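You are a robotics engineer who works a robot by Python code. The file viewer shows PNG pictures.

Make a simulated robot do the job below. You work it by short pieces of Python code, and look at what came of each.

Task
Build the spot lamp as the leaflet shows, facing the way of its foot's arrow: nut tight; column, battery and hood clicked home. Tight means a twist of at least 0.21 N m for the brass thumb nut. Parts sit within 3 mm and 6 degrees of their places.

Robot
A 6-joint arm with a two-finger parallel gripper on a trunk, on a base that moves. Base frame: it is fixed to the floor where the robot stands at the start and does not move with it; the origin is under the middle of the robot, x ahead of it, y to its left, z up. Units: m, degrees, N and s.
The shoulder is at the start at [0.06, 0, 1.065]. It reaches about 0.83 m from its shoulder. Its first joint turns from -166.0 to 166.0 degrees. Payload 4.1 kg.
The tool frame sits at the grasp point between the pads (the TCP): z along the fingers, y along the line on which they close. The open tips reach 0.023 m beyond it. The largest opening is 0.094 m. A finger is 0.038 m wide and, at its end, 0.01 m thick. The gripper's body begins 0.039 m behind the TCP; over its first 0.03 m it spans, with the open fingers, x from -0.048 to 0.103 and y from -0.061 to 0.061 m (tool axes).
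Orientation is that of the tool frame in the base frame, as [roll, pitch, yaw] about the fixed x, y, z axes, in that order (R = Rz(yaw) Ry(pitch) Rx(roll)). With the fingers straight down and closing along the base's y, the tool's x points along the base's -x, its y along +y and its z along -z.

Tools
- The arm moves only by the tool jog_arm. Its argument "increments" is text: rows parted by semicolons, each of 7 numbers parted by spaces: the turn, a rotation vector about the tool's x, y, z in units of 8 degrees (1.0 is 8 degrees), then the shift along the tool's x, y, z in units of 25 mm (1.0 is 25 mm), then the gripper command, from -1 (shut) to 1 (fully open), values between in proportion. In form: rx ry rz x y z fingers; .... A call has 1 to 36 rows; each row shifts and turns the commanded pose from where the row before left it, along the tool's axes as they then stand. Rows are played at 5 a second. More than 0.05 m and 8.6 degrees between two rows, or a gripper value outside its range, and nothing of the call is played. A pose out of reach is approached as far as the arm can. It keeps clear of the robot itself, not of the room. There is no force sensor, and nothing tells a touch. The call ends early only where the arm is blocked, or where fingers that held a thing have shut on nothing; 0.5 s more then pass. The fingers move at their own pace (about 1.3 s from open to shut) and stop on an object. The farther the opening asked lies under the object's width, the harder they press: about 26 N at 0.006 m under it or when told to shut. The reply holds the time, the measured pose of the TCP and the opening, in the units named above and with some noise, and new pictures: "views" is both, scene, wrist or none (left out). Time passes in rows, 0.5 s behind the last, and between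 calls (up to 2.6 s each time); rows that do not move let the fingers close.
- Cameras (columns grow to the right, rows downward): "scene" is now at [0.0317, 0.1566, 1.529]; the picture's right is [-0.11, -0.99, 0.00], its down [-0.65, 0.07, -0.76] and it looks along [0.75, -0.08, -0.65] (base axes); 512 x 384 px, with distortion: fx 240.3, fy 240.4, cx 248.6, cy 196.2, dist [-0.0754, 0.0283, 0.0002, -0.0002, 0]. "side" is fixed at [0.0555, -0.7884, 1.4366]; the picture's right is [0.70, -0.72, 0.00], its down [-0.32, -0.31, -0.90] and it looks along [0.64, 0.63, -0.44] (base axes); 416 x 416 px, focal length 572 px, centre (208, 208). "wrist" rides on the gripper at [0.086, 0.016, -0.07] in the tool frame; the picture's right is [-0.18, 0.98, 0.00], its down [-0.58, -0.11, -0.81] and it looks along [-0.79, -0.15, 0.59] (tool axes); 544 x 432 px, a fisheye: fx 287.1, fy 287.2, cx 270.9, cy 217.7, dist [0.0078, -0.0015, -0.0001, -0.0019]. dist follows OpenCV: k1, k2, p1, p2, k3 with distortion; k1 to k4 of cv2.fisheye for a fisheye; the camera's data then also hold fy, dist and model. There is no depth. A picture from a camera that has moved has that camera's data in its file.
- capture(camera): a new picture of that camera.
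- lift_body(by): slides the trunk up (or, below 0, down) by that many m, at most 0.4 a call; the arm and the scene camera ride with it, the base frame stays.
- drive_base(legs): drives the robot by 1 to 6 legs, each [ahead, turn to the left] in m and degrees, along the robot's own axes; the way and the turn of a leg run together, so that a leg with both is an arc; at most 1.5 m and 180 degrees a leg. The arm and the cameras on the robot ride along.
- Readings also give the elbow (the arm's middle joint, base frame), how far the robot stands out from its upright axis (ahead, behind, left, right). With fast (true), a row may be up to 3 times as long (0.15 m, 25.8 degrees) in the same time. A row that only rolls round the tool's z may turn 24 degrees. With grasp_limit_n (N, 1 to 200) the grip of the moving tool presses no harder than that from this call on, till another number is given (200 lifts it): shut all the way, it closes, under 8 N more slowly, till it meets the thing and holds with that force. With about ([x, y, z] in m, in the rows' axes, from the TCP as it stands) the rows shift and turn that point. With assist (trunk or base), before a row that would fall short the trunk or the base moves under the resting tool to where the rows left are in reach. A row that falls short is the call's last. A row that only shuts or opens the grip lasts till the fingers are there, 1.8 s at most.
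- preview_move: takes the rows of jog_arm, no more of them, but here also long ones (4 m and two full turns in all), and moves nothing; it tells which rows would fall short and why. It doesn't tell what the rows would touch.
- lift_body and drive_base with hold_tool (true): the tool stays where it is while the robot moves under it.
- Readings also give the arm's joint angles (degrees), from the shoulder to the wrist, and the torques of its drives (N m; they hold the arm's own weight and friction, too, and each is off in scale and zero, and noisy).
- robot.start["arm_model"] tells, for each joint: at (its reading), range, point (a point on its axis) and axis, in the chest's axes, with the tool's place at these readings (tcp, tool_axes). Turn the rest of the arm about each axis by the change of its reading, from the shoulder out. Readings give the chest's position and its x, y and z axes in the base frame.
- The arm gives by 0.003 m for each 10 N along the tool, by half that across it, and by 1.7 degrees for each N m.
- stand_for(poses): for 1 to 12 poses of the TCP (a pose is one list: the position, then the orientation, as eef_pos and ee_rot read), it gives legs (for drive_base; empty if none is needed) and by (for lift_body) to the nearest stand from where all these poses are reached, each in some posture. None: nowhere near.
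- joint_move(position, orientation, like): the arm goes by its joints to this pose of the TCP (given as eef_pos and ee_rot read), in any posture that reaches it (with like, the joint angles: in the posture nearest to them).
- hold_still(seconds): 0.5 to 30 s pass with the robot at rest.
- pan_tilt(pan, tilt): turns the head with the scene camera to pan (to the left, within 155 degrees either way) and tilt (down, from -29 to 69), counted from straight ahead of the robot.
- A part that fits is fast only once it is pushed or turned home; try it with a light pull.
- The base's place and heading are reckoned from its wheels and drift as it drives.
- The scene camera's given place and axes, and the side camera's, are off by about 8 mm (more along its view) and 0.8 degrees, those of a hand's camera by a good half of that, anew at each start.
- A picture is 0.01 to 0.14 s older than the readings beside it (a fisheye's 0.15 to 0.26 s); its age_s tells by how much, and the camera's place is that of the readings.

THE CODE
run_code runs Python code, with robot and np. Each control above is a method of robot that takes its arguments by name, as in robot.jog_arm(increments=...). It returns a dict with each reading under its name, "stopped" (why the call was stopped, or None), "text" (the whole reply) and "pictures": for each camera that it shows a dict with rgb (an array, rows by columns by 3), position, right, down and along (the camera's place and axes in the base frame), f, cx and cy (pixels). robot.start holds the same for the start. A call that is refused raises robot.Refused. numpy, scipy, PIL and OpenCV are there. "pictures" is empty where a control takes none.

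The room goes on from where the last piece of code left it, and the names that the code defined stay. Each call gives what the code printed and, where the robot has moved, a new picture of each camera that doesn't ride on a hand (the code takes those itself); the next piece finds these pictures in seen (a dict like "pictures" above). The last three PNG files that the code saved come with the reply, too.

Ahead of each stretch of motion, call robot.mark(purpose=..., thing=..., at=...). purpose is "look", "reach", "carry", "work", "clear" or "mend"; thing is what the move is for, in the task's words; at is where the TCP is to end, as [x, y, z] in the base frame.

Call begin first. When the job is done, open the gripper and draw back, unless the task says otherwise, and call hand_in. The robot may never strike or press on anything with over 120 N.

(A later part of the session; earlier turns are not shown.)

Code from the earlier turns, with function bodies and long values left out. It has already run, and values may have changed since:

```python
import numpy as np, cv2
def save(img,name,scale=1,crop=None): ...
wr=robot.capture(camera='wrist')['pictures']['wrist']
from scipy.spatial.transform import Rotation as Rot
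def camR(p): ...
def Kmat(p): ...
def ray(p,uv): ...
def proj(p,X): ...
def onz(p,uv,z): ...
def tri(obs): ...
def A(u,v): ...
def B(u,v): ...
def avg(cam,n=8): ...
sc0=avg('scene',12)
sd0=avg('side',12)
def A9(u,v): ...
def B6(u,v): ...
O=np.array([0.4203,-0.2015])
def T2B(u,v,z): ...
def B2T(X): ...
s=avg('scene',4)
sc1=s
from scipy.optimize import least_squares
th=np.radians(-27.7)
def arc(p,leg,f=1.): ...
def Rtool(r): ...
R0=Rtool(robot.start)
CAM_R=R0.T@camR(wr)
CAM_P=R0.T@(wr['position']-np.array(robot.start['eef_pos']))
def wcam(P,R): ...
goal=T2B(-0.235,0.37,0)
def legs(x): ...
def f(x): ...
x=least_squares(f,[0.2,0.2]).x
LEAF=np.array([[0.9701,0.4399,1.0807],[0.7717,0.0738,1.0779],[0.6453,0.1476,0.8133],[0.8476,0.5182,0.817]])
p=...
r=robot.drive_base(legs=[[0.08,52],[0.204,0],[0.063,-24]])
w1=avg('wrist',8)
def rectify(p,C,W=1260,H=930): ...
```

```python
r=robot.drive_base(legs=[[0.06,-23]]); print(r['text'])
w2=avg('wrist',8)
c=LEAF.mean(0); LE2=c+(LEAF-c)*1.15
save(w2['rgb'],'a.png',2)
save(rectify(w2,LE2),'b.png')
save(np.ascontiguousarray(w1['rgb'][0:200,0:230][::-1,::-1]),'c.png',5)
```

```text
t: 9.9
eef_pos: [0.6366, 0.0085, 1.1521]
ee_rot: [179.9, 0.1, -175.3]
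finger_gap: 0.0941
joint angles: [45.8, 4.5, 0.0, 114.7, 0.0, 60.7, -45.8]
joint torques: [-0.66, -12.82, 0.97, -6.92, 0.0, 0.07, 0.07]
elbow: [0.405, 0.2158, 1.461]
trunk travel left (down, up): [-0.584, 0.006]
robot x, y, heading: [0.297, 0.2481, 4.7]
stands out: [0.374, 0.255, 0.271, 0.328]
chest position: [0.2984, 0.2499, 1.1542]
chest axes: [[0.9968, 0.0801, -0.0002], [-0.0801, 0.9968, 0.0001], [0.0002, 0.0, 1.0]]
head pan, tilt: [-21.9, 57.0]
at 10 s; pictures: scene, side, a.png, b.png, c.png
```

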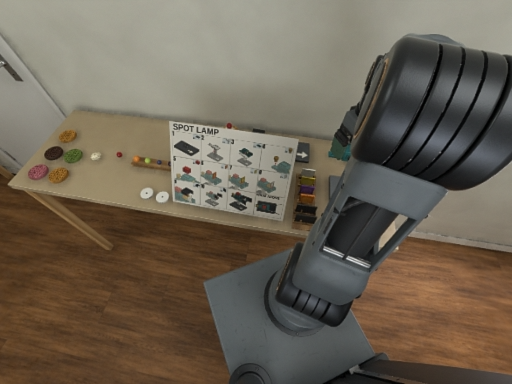

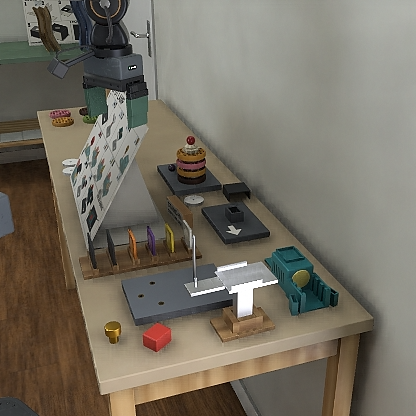

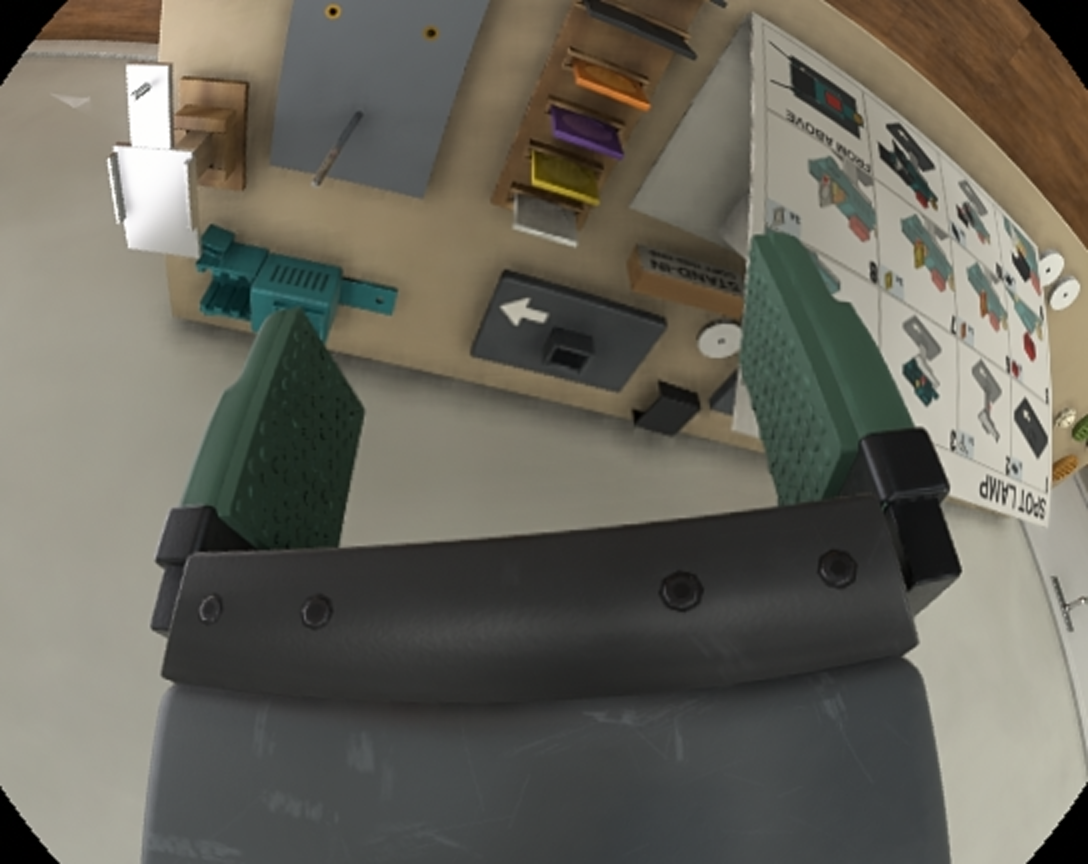

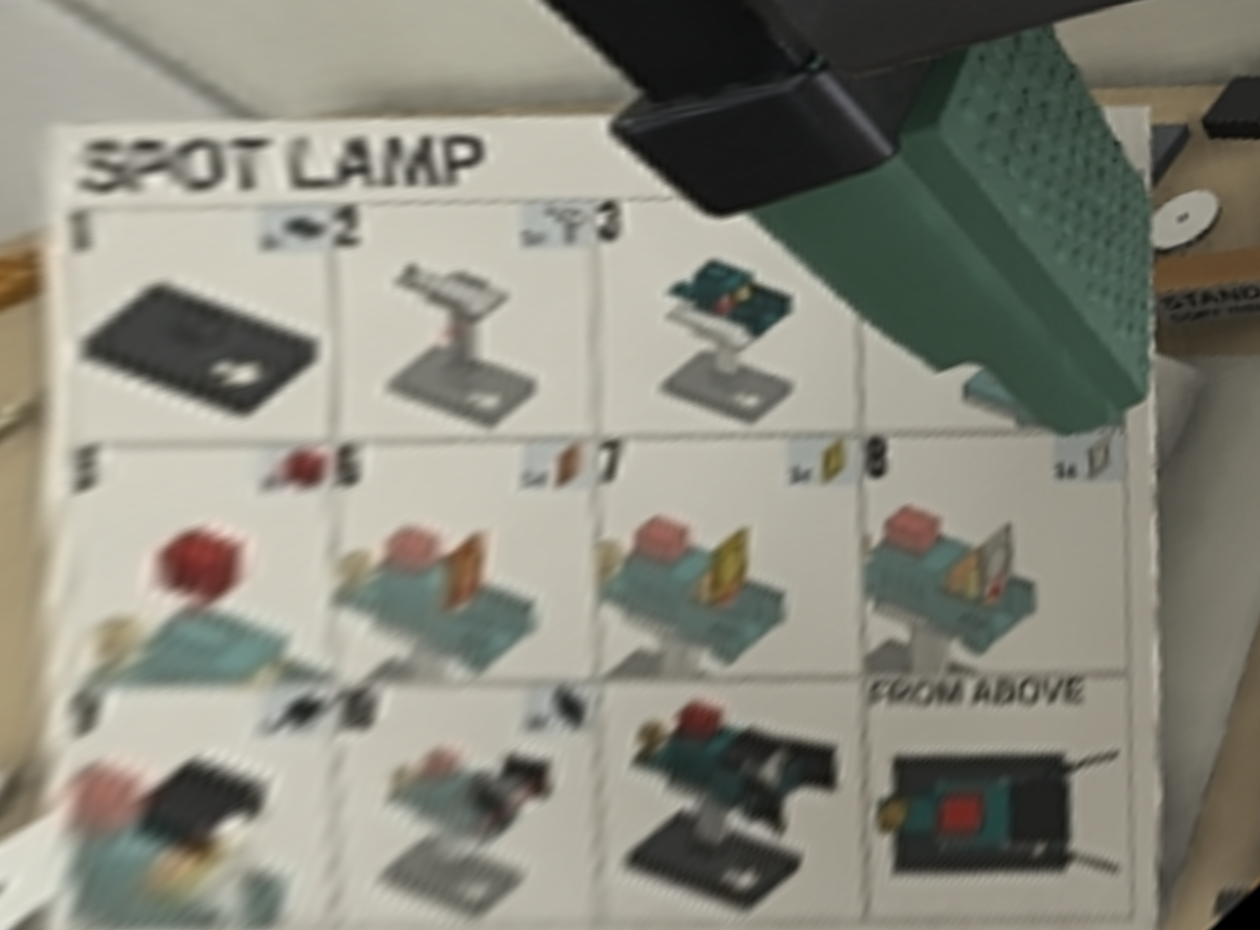

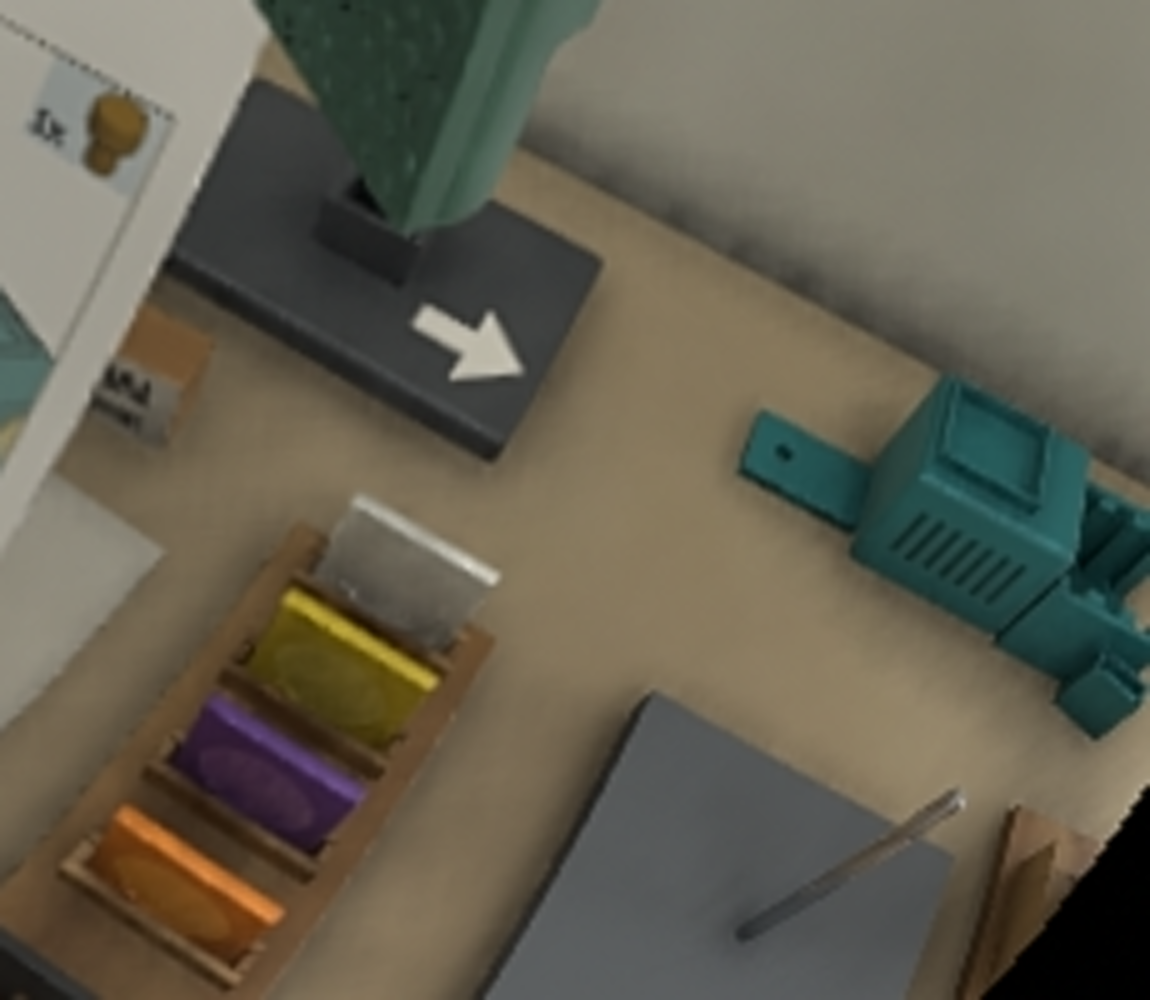

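```python
import time
def H2(u,v): return ((u+.5)/2-.5,(v+.5)/2-.5)
for uv in [(590,401),(650,407),(900,428),(1010,441)]: print('skirt',B2T(onz(sc1,H2(*uv),0)))
for uv in [(100,140),(300,160),(480,193),(600,218)]: print('skirt w',B2T(onz(wr,H2(*uv),0)))
for n,uv,z in [('tabBR',(173,318),.815),('tabB',(600,415),.815),('socket',(570,358),.857),('hood',(668,415),.845),('tailhole',(380,299),.82),('colplate',(160,200),.915),('stud',(140,92),.915),('leafTR',(733,430),1.08),('leafBR',(753,14),.815),('white',(546,236),.875),('orange',(614,94),.875),('door2',(645,33),.875),('foot1',(504,272),.83),('foot2',(666,322),.83),('foot3',(621,391),.83),('foot4',(471,355),.83)]:
    print(n,B2T(onz(w2,H2(*uv),z)))
sd1=avg('side',4)
for uv in [(8,194),(14,232)]:
    o,d=ray(sd1,uv); Rz=Rot.from_euler('z',4.7,degrees=True).as_matrix()
    ol=Rz.T@(o-[0.298,0.25,0]); dl=Rz.T@d; t=(0.2-ol[0])/dl[0]; print('tray',ol+t*dl)
save(np.ascontiguousarray(w2['rgb'][0:200,40:260][::-1,::-1]),'a.png',5)
save(np.ascontiguousarray(w2['rgb'][0:230,220:400][::-1,::-1]),'b.png',5)
save(sd0['rgb'],'c.png',8,(175,170,345,345))
```

```text
skirt [ 0.5092 -0.1496  0.    ]
skirt [ 0.5051 -0.3848  0.    ]
skirt [ 0.5068 -1.3771  0.    ]
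skirt [ 0.4902 -1.797   0.    ]
skirt w [ 0.5063 -1.0313  0.    ]
skirt w [ 0.5108 -0.4874  0.    ]
skirt w [ 0.5099 -0.0738  0.    ]
skirt w [0.4954 0.203  0.    ]
tabBR [0.4745 0.0168 0.815 ]
tabB [0.465 0.507 0.815]
socket [0.3529 0.4184 0.857 ]
hood [0.404  0.5571 0.845 ]
tailhole [0.377  0.2392 0.82  ]
colplate [0.2468 0.0735 0.915 ]
stud [0.1674 0.0598 0.915 ]
leafTR [0.1579 0.4017 1.08  ]
leafBR [0.0253 0.415  0.815 ]
white [0.2263 0.3437 0.875 ]
orange [0.1096 0.3414 0.875 ]
door2 [0.0654 0.3406 0.875 ]
foot1 [0.3015 0.3358 0.83  ]
foot2 [0.2993 0.4939 0.83  ]
foot3 [0.4034 0.5004 0.83  ]
foot4 [0.4094 0.3386 0.83  ]
tray [ 0.2    -0.0826  0.9776]
tray [ 0.2   -0.081  0.894]
at 10 s; pictures: a.png, b.png, c.png
```

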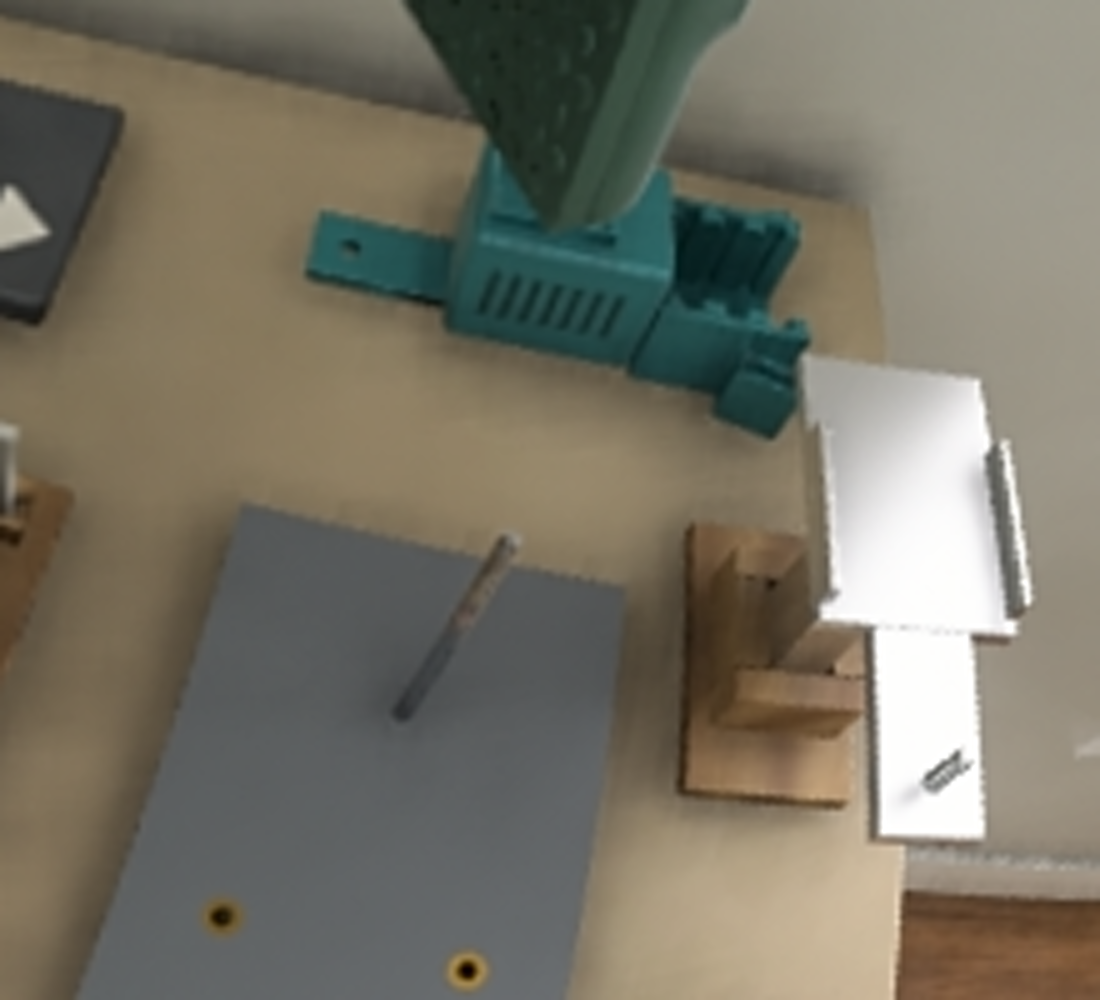

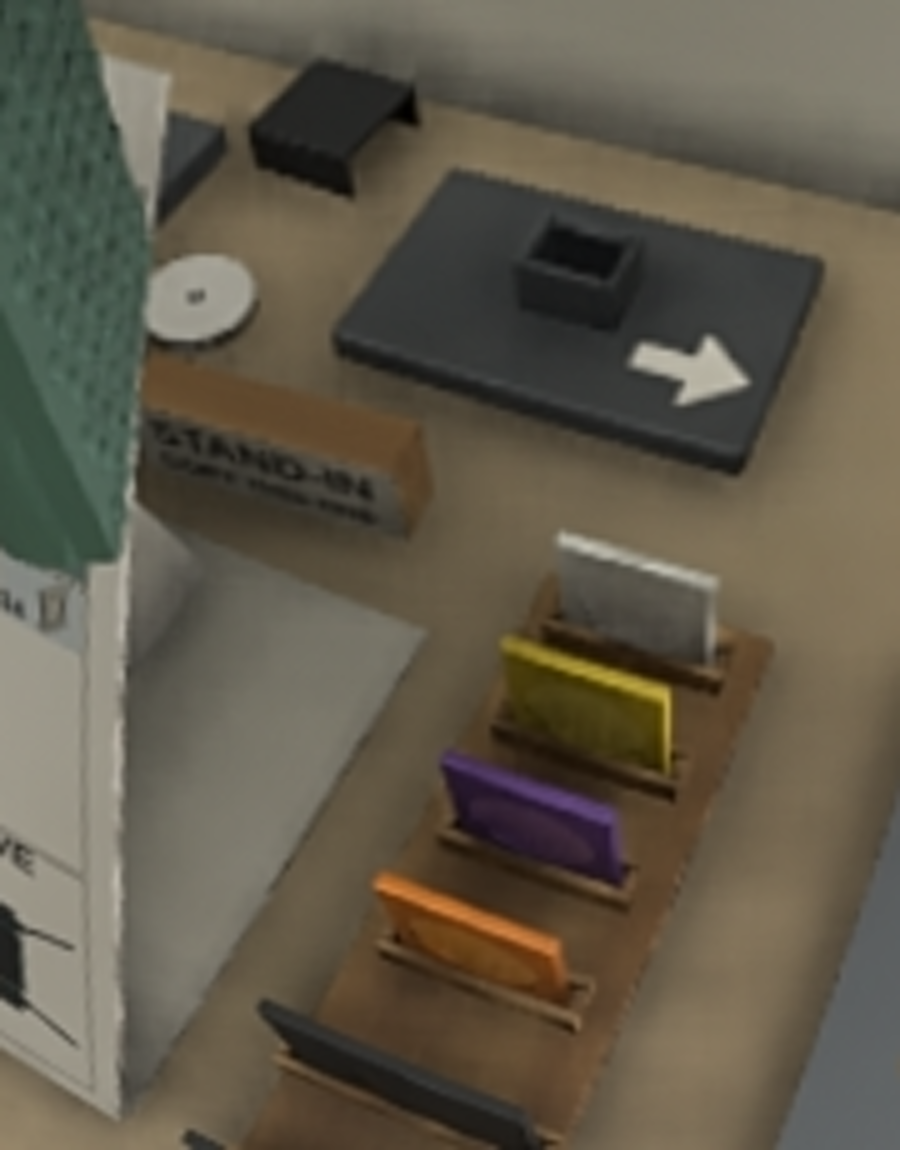

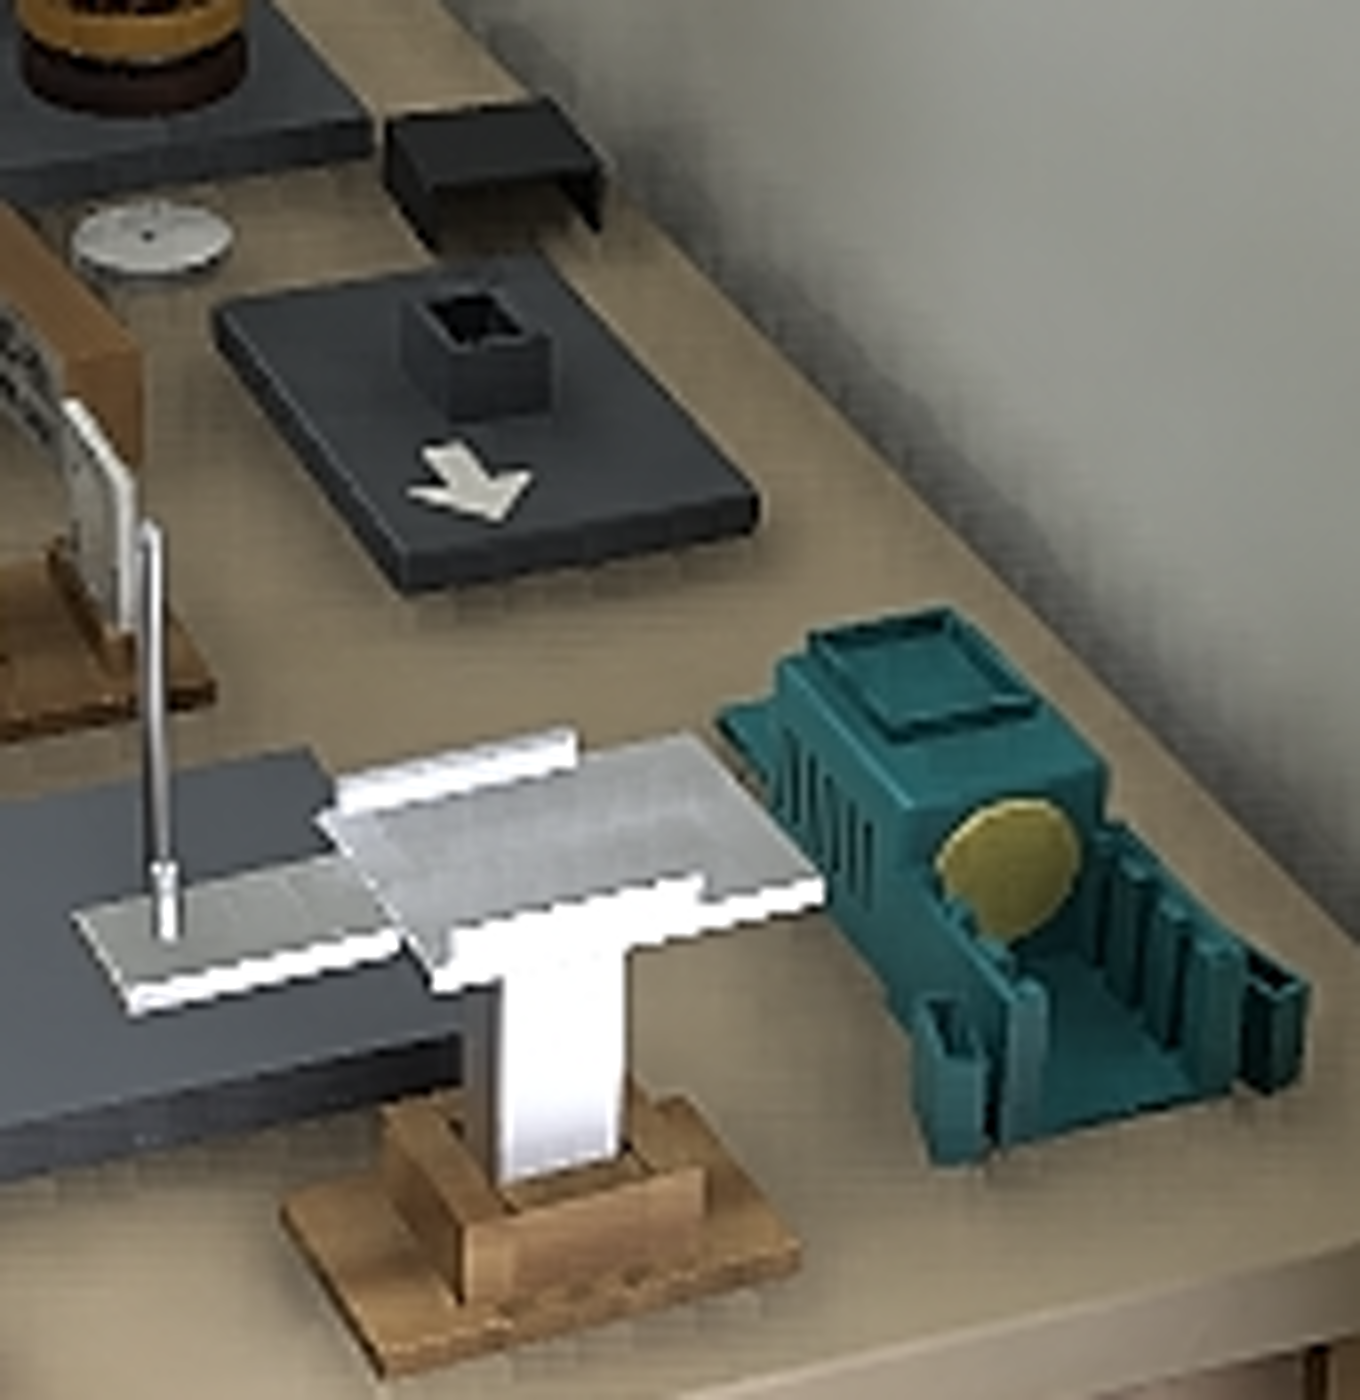

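```python
Rz=Rot.from_euler('z',4.7,degrees=True).as_matrix()
for k in [(0.2,-0.14,0.92),(0.2,0.195,0.92),(0.2,0,0.92),(0.2,-0.14,0.90),(0.25,0.25,0.3),(0.25,-0.25,0.3)]:
    print(k,proj(sd1,Rz@np.array(k)+[0.298,0.25,0]))
save(sd1['rgb'],'a.png',3,(0,150,130,416))
```

```text
(0.2, -0.14, 0.92) [[ 29.7907 229.3455]]
(0.2, 0.195, 0.92) [[-58.7951 184.475 ]]
(0.2, 0, 0.92) [[-10.7482 208.8117]]
(0.2, -0.14, 0.9) [[ 31.2137 238.5014]]
(0.25, 0.25, 0.3) [[ -6.8602 374.2193]]
(0.25, -0.25, 0.3) [[112.2807 469.4907]]
at 10 s; pictures: a.png
```

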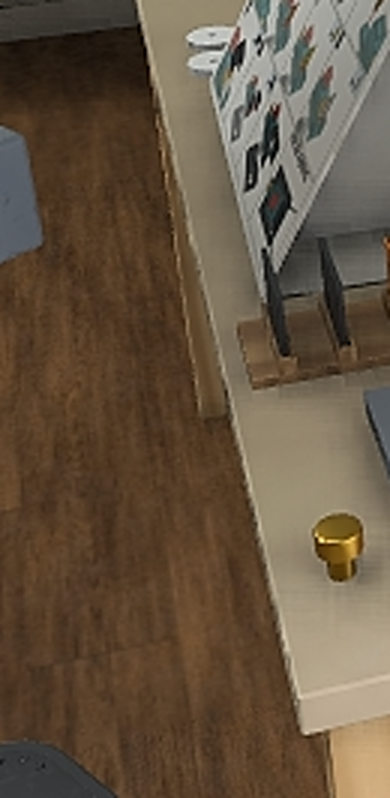

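```python
r=robot.drive_base(legs=[[0.06,0],[0.05,-32.4]]); print(r['text'])
print(B2T([*r['robot x, y, heading'][:2],0]))
w3=avg('wrist',8); sc3=avg('scene',8); sd3=avg('side',8)
save(w3['rgb'],'a.png',2)
save(sc3['rgb'],'b.png',2)
ps=[robot.capture(camera='wrist') for i in range(3)]
print(ps[0].keys())
for p in ps: q=p['pictures']['wrist']; print(q['position'],q['along'],q['right'])
```

```text
t: 12.5
eef_pos: [0.5592, -0.1405, 1.1526]
ee_rot: [180.0, -0.1, 152.0]
finger_gap: 0.0941
joint angles: [45.9, 4.5, 0.0, 114.8, 0.0, 60.7, -45.9]
joint torques: [-0.66, -13.02, 0.71, -6.85, 0.01, 0.04, 0.04]
elbow: [0.4741, 0.1588, 1.4625]
trunk travel left (down, up): [-0.584, 0.006]
robot x, y, heading: [0.4043, 0.2469, -28.0]
stands out: [0.373, 0.259, 0.271, 0.328]
chest position: [0.4056, 0.2447, 1.1551]
chest axes: [[0.8817, -0.4718, 0.0002], [0.4718, 0.8817, 0.0], [-0.0001, 0.0001, 1.0]]
head pan, tilt: [-21.9, 57.0]
[-0.2226  0.3896  0.    ]
dict_keys(['stopped', 'text', 'taken', 'pictures'])
[ 0.4909 -0.0848  1.2227] [ 0.6296 -0.5049 -0.5905] [ 0.6252  0.7804 -0.0006]
[ 0.4909 -0.0848  1.2227] [ 0.6296 -0.5049 -0.5905] [ 0.6252  0.7804 -0.0006]
[ 0.4909 -0.0848  1.2227] [ 0.6296 -0.5049 -0.5905] [ 0.6252  0.7804 -0.0006]
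at 12 s; pictures: scene, side, a.png, b.png
```

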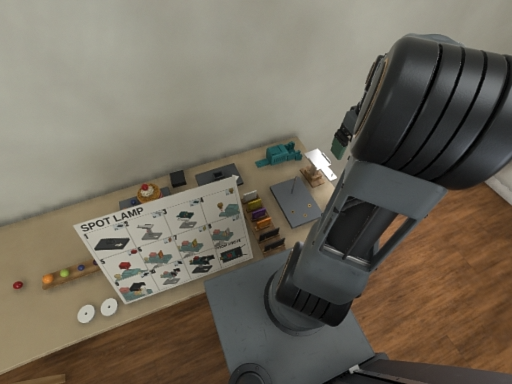

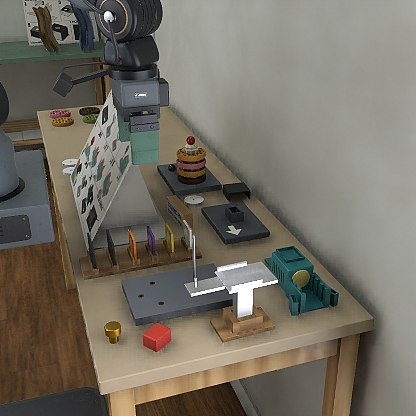

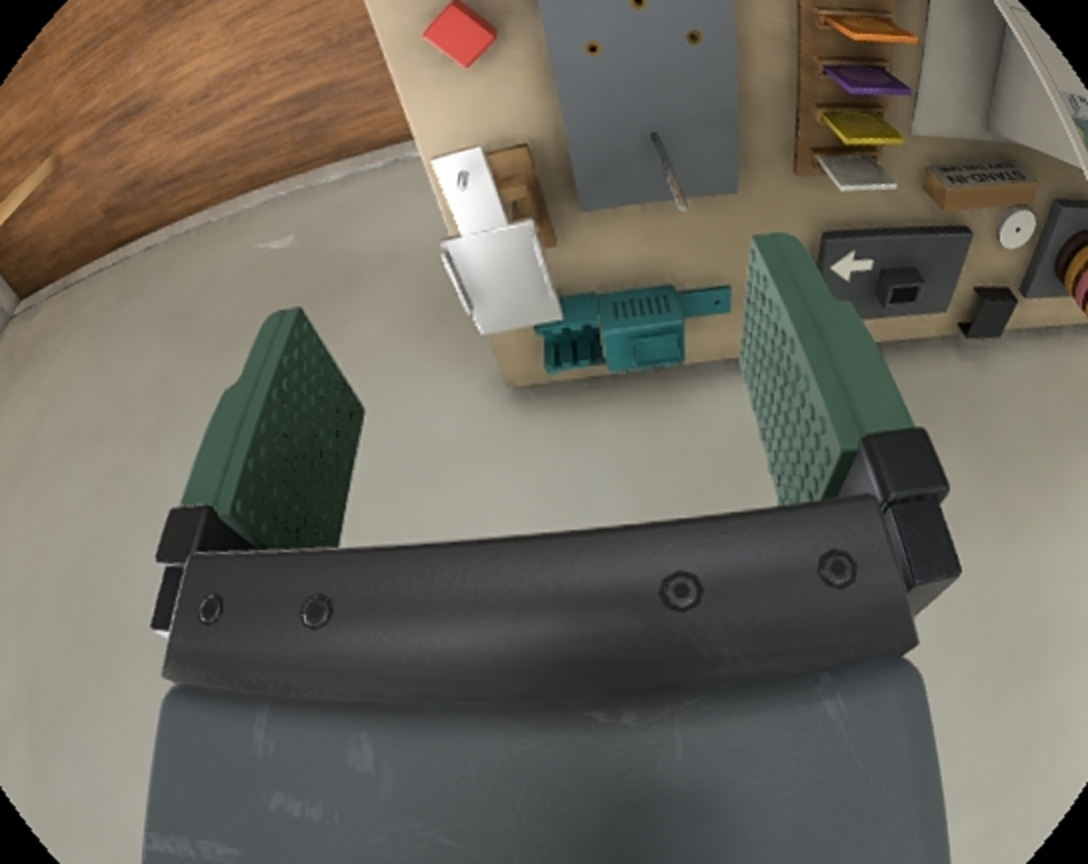

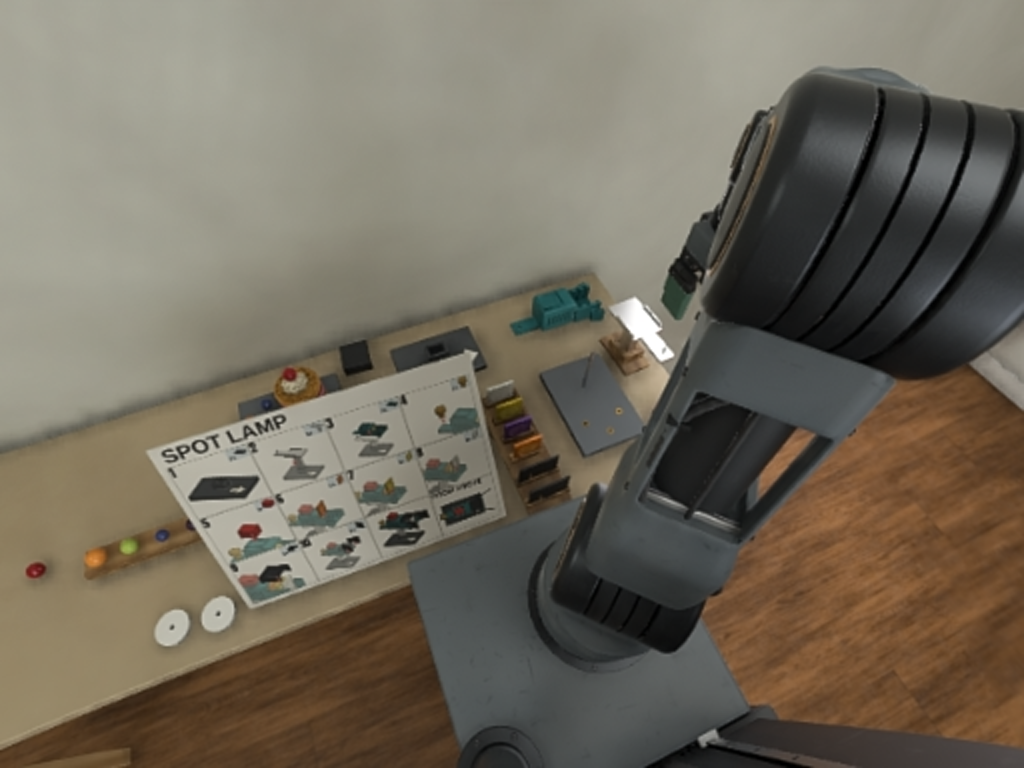

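```python
RBT=Rot.from_euler('z',-27.7,degrees=True).as_matrix(); OB=np.array([*O,0])
def toT(p):
    q=dict(p); q['position']=RBT.T@(np.array(p['position'])-OB)
    for k in ('right','down','along'): q[k]=RBT.T@np.array(p[k])
    return q
def Rpsi(psi,tilt=0,roll=0): return Rot.from_euler('z',psi,degrees=True).as_matrix()@np.diag([-1.,1,-1])@Rot.from_euler('yx',[tilt,roll],degrees=True).as_matrix()
def psi_of(R):
    psi=np.degrees(np.arctan2(-R[0,1],R[1,1])); e=Rot.from_matrix(Rpsi(psi).T@R).as_rotvec(degrees=True); return np.array([psi,e[1],e[0]])
AM=robot.start['arm_model']
def fk(q,allp=False):
    T=np.eye(4); pts=[]
    for i in range(7):
        a=np.array(AM['axis'][i],float); p=np.array(AM['point'][i]); pts.append(T[:3,:3]@p+T[:3,3])
        if np.linalg.norm(a)<.5: continue
        Ri=Rot.from_rotvec(a/np.linalg.norm(a)*np.radians(q[i]-AM['at'][i])).as_matrix()
        Ti=np.eye(4);Ti[:3,:3]=Ri;Ti[:3,3]=p-Ri@p;T=T@Ti
    P=T[:3,:3]@np.array(AM['tcp'])+T[:3,3]; R=T[:3,:3]@np.array(AM['tool_axes']).T
    return (P,R,np.array(pts)) if allp else (P,R)
def virt(p,c,hw,W=900,H=None,up=(0,0,1)):
    H=H or W; o=np.array(p['position']); a=np.array(c)-o; D=np.linalg.norm(a); a=a/D
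    rr=np.cross(a,up); rr/=np.linalg.norm(rr); dn=np.cross(a,rr)
    v=dict(position=o,right=rr,down=dn,along=a,f=W/2*D/hw,cx=W/2,cy=H/2,src=p)
    xs,ys=np.meshgrid(np.arange(W),np.arange(H))
    X=o+a+((xs-v['cx'])/v['f'])[...,None]*rr+((ys-v['cy'])/v['f'])[...,None]*dn
    uv=proj(p,X.reshape(-1,3)).reshape(H,W,2).astype(np.float32)
    v['rgb']=cv2.remap(p['rgb'],uv[...,0],uv[...,1],cv2.INTER_CUBIC)
    return v
def v2src(v,uv):
    o,d=ray(v,uv); return proj(v['src'],o+d)[0]
def gam(img,g=0.6): return (255*(img/255.)**g).astype(np.uint8)
r3=r
tc=wcam([0,0,0],np.eye(3)); tc['position']=np.array([0.086,0.016,-0.07])
for sx in (1,-1):
    for sy in (-1,1): print(sx,sy,proj(tc,[sx*.019,sy*.047,.023]))
im=np.hstack([cv2.resize(w3['rgb'][140:280,100:195],None,fx=6,fy=6,interpolation=cv2.INTER_CUBIC),cv2.resize(wr['rgb'][110:250,355:450],None,fx=6,fy=6,interpolation=cv2.INTER_CUBIC)])
save(gam(im),'a.png')
save(sd3['rgb'],'b.png',6,(40,20,190,175))
```

```text
1 -1 [[157.8306 151.1215]]
1 1 [[379.1011 117.7665]]
-1 -1 [[190.0444 204.142 ]]
-1 1 [[372.7333 182.0807]]
at 12 s; pictures: a.png, b.png
```

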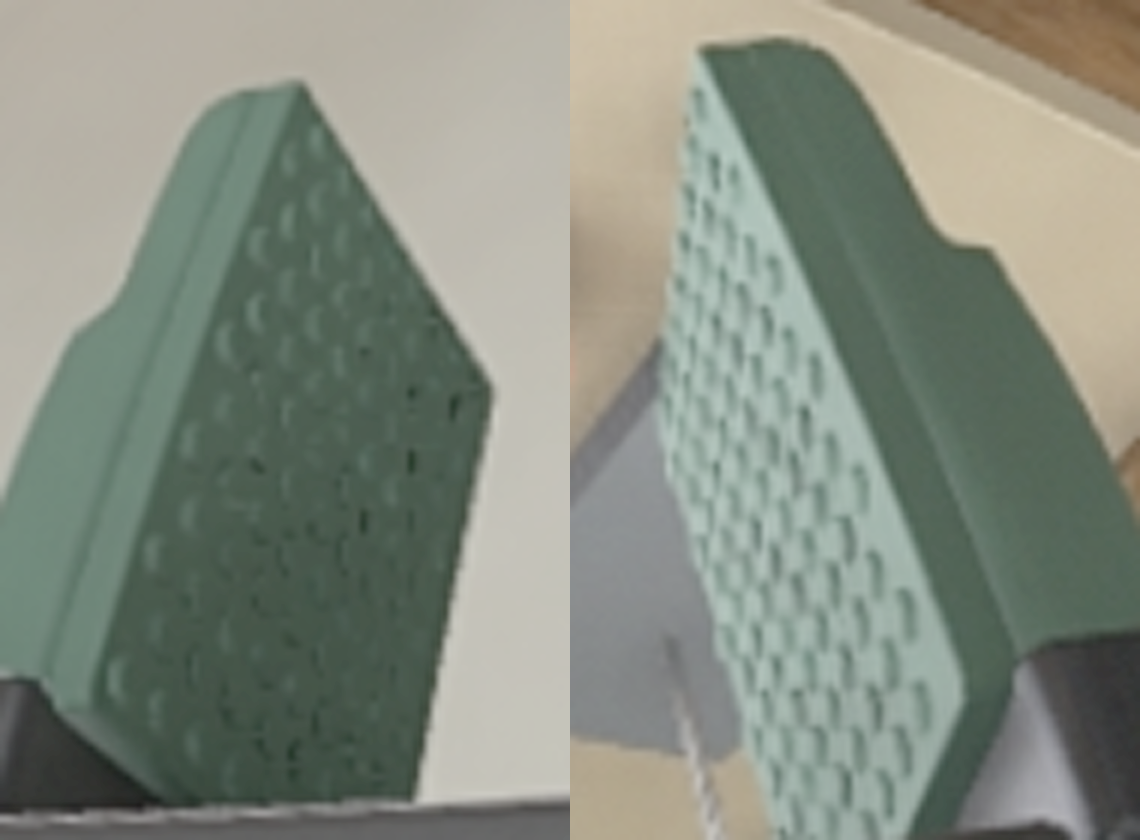

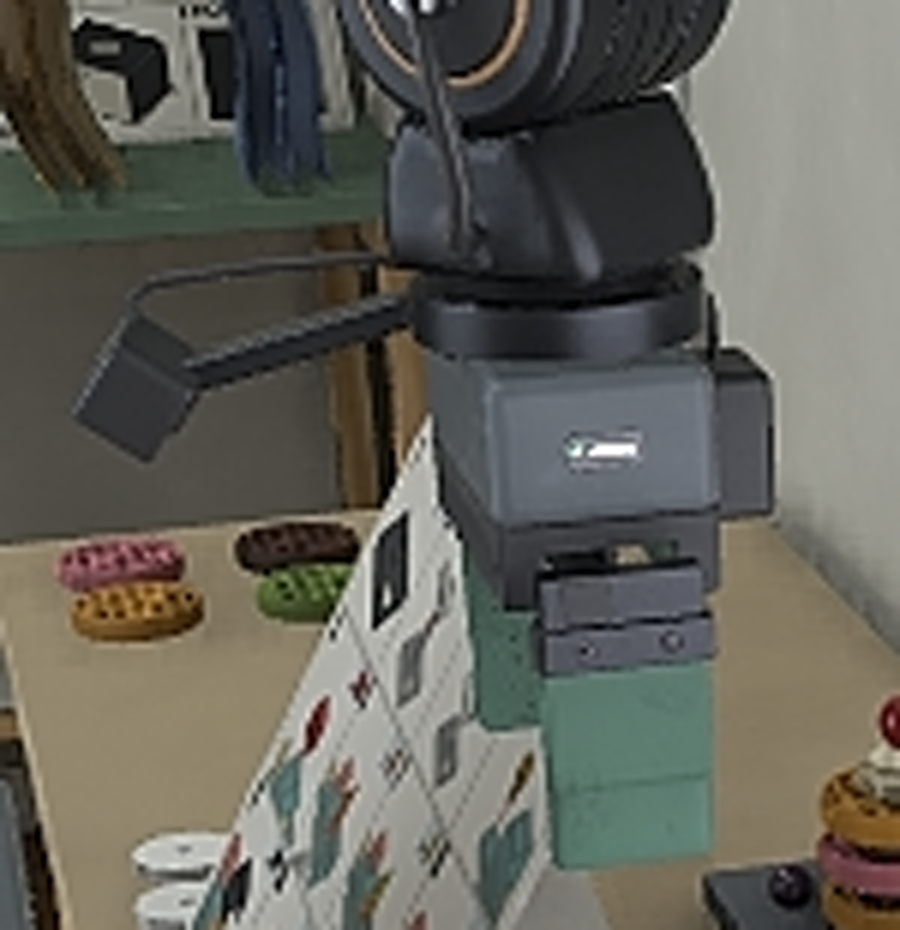

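```python
FING=[((1,-1,1),(149.58,152.92)),((-1,-1,1),(182.08,204.42)),((1,-1,0),(114.58,257.58)),((1,1,1),(375.75,117.58)),((-1,1,1),(368.9,178.0)),((1,1,0),(420.6,224.6))]
CAM_P0=np.array([0.086,0.016,-0.07]); CAM_R0=Rot.from_matrix(CAM_R).as_matrix()
def hecam(he,P=np.zeros(3),R=np.eye(3),base=None):
    q={k:v for k,v in (base or wr).items() if k!='rgb' or base is not None}
    M=R@Rot.from_rotvec(he[3:6]).as_matrix()@CAM_R0
    q.update(position=np.array(P)+R@(CAM_P0+he[:3]),right=M[:,0],down=M[:,1],along=M[:,2]); return q
def fres(he,hw,zt,zb):
    c=hecam(he); out=[]
    for (sx,sy,t),uv in FING:
        e=(proj(c,[sx*hw,sy*.04705,zt if t else zb])[0]-uv)/0.4
        if (sx,sy)==(-1,1): e[1]*=0.15
        out+=list(e)
    return out+[(hw-.019)/.0003,(zt-.023)/.0004]
s_=least_squares(lambda x:np.r_[fres(x[:6],*x[6:]),x[:3]/.004,x[3:6]/.006],[0,0,0,0,0,0,.019,.023,-.025],x_scale=0.001)
print(s_.x[:3],np.degrees(s_.x[3:6]),s_.x[6:],s_.fun.round(1))
HE=s_.x[:6].copy()
def rdT(r): return RBT.T@(np.array(r['eef_pos'])-OB),RBT.T@Rtool(r)
class S: pass
S.P,S.R=rdT(r3); S.R=Rpsi(-0.35); S.gap=0.094; S.r=r3; LOG=[]
def rows_for(wps,step=0.03,rstep=7.5):
    # wps: list of (P,R,gap[,step]); straight pieces from the commanded pose
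    P,R,g=S.P.copy(),S.R.copy(),S.gap; rows=[]; poses=[]
    for w in wps:
        P1=np.array(w[0],float) if w[0] is not None else P; R1=w[1] if w[1] is not None else R; g1=w[2] if len(w)>2 and w[2] is not None else g
        st=w[3] if len(w)>3 else step
        rv=Rot.from_matrix(R.T@R1).as_rotvec(); n=max(1,int(np.ceil(max(np.linalg.norm(P1-P)/st,np.degrees(np.linalg.norm(rv))/rstep)-1e-6)))
        Pa,Ra=P.copy(),R.copy()
        for i in range(1,n+1):
            Pn=Pa+(P1-Pa)*i/n; Rn=Ra@Rot.from_rotvec(rv*i/n).as_matrix()
            rows.append([*(np.degrees(rv/n)/8),*(R.T@(Pn-P)/0.025),float(np.clip(2*g1/0.094-1,-1,1))]); P,R=Pn,Rn; poses.append((P,R,g1))
        g=g1
    return rows,poses
def fmt(rows): return '; '.join(' '.join('%.5f'%(x if abs(x)>5e-6 else 0) for x in r) for r in rows)
def report(r):
    P,R=rdT(r)
    print('t',r['t'],'cmd',S.P,psi_of(S.R).round(2),'| read-cmd mm',((P-S.P)*1000).round(1),psi_of(R).round(2),'gap',r['finger_gap'],'stopped',r['stopped'])
    print('   q',r['joint angles'],'tau',r['joint torques'],'trunk',r['trunk travel left (down, up)'][1])
def go(wps,step=0.03,rstep=7.5,**kw):
    rows,poses=rows_for(wps,step,rstep); assert len(rows)<=36,len(rows)
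    r=robot.jog_arm(increments=fmt(rows),**kw)
    S.P,S.R,S.gap=poses[-1]; S.r=r; LOG.append((S.P.copy(),S.R.copy(),r)); report(r)
    if r['stopped'] or 'short' in r['text']: print(r['text'])
    return r
def prev(wps,step=0.03,rstep=7.5):
    rows,poses=rows_for(wps,step,rstep); print(len(rows),robot.preview_move(increments=fmt(rows))['text'])
def mark(purpose,thing,P): robot.mark(purpose=purpose,thing=thing,at=[float(x) for x in (RBT@np.array(P)+OB).round(4)])
VW={}
def snap(name,n=6):
    p=toT(avg('wrist',n)); p.update(Pc=S.P.copy(),Rc=S.R.copy(),r=S.r); VW[name]=p; return p
snap('a0')
mark('reach','column',[0.25,0.07,0.91])
r=go([([0.17,0.09,1.06],None)])
print(r['text'])
save(snap('a1')['rgb'],'a.png',2)
```

```text
[-0.0019  0.0003  0.0024] [-0.8438 -0.321  -0.3961] [ 0.0183  0.023  -0.0275] [ 0.1  0.1  0.6  0.8 -0.2 -1.  -0.8 -0.9  0.8  1.  -0.   0.9 -2.2 -0.1
 -0.5  0.1  0.6 -2.5 -0.9 -1.2]
t 13.9 cmd [0.17 0.09 1.06] [-0.35  0.    0.  ] | read-cmd mm [-0.1  1.  -1. ] [-0.3  0.1 -0. ] gap 0.0941 stopped None
   q [41.4, 24.6, 0.0, 105.1, 0.0, 50.4, -41.4] tau [-0.19, -17.01, 0.76, -6.25, 0.12, -0.02, -0.03] trunk 0.006
t: 13.9
eef_pos: [0.613, -0.1999, 1.059]
ee_rot: [180.0, -0.1, 152.0]
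finger_gap: 0.0941
joint angles: [41.4, 24.6, 0.0, 105.1, 0.0, 50.4, -41.4]
joint torques: [-0.19, -17.01, 0.76, -6.25, 0.12, -0.02, -0.03]
elbow: [0.5119, 0.0637, 1.4224]
joints allow a turn about the tool's z of: [210.0, -130.0]
trunk travel left (down, up): [-0.584, 0.006]
robot x, y, heading: [0.4042, 0.2469, -27.9]
stands out: [0.45, 0.259, 0.271, 0.355]
chest position: [0.4055, 0.245, 1.1551]
chest axes: [[0.8821, -0.4711, 0.0003], [0.4711, 0.8821, -0.0002], [-0.0001, 0.0003, 1.0]]
head pan, tilt: [-21.9, 57.0]
at 14 s; pictures: scene, side, a.png
```

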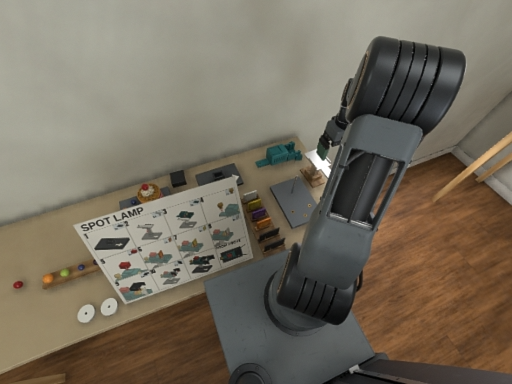

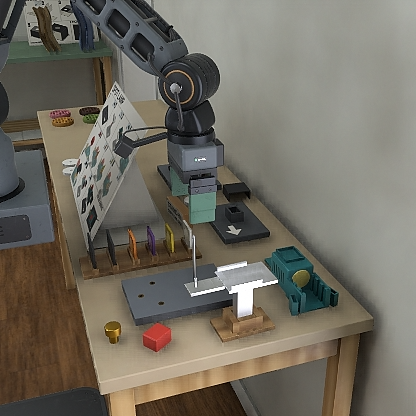

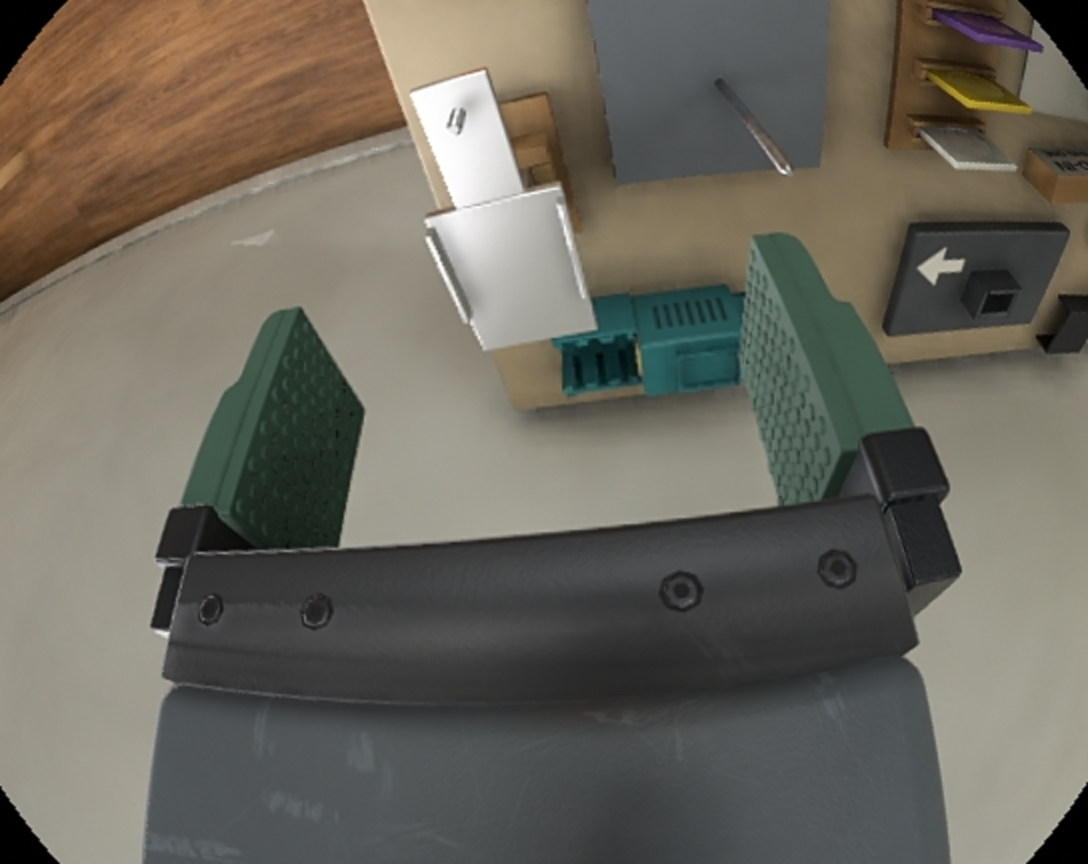

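```python
def cam(name):
    p=VW[name]; return hecam(HE,p['Pc'],p['Rc'],p)
c0,c1=cam('a0'),cam('a1')
PK={'pl_rr':((441,242),(425,216)),'pl_rl':((532,219),(560,181)),'pl_fl':((562,320),(598,330)),'pl_fr':((481,334),(484,350)),'t_r':((431,160),(410,91)),'t_l':((482,147),(486,68)),
'gp_br':((581,211),(616,184)),'gp_bl':((738,192),(821,165)),'rodb':((654,134),(719,82)),'rodt':((683,206),(786,169)),'arrow':((829,268),(916,269)),'foot_nr':((822,233),(910,224)),'foot_nl':((972,232),(1069,228)),'sock':((903,294),(999,301)),'wh_l':((896,187),(1016,168)),'wh_r':((840,190),(955,166)),'tabBR':((509,387),(516,410))}
for k,(a,b) in PK.items():
    X,e=tri([(c0,H2(*a)),(c1,H2(*b))]); print(k,X,round(e[0]*1000,2))
sdT=toT(sd0)
def C8(u,v): return (175+(u+.5)/8-.5,170+(v+.5)/8-.5)
for k,uv,z in [('pl_rr',(432,972),.905),('pl_fr',(825,880),.905),('pl_fl',(693,735),.905),('pl_rl',(317,820),.905),('t_r',(130,993),.905),('t_l',(75,912),.905),('stud',(170,935),.905),('railb',(447,932),.912),('railf',(703,875),.912)]:
    print(k,onz(sdT,C8(*uv),z))
def ony(p,uv,y):
    o,d=ray(p,uv); return o+d*(y-o[1])/d[1]
def onx(p,uv,x):
    o,d=ray(p,uv); return o+d*(x-o[0])/d[0]
for uv in [(500,1185),(620,1155),(502,980),(628,950)]: print(ony(sdT,C8(*uv),0.062))
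for n in ('a0','a1'):
    p=VW[n]; print(p['Rc'].T@(p['position']-p['Pc']), np.degrees(Rot.from_matrix(p['Rc'].T@camR(p)@CAM_R0.T).as_rotvec()))
```

```text
pl_rr [0.212  0.0343 0.9041] 1.01
pl_rl [0.2177 0.095  0.8861] 0.42
pl_fl [0.3016 0.1013 0.9012] 0.84
pl_fr [0.2522 0.0544 0.956 ] 0.81
t_r [0.1554 0.0439 0.8954] 0.81
t_l [0.1531 0.0767 0.8972] 0.97
gp_br [0.2853 0.1263 0.7772] 0.02
gp_bl [0.2661 0.26   0.8068] 0.48
rodb [0.2097 0.1937 0.7969] 0.29
rodt [0.2074 0.1926 0.9131] 0.63
arrow [0.3564 0.3556 0.8103] 1.46
foot_nr [0.3246 0.3492 0.7951] 0.85
foot_nl [0.3192 0.5185 0.8067] 0.08
sock [0.3664 0.4264 0.8425] 0.61
wh_l [0.237  0.3792 0.8561] 0.51
wh_r [0.239  0.3289 0.8554] 0.27
tabBR [0.4413 0.0254 0.8354] 1.64
pl_rr [0.2237 0.0399 0.905 ]
pl_fr [0.314  0.0461 0.905 ]
pl_fl [0.3104 0.1087 0.905 ]
pl_rl [0.2198 0.1015 0.905 ]
t_r [0.163  0.0519 0.905 ]
t_l [0.1605 0.0836 0.905 ]
stud [0.1769 0.0693 0.905 ]
railb [0.2279 0.0428 0.912 ]
railf [0.2859 0.046  0.912 ]
[0.2487 0.062  0.83  ]
[0.2767 0.062  0.8315]
[0.2479 0.062  0.8835]
[0.2766 0.062  0.885 ]
[ 0.0865  0.017  -0.0701] [ 0.0626 -0.0316  0.0753]
[ 0.0874  0.0186 -0.0698] [0.1417 0.0973 0.0662]
at 14 s; pictures: none, as the robot has not moved
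```

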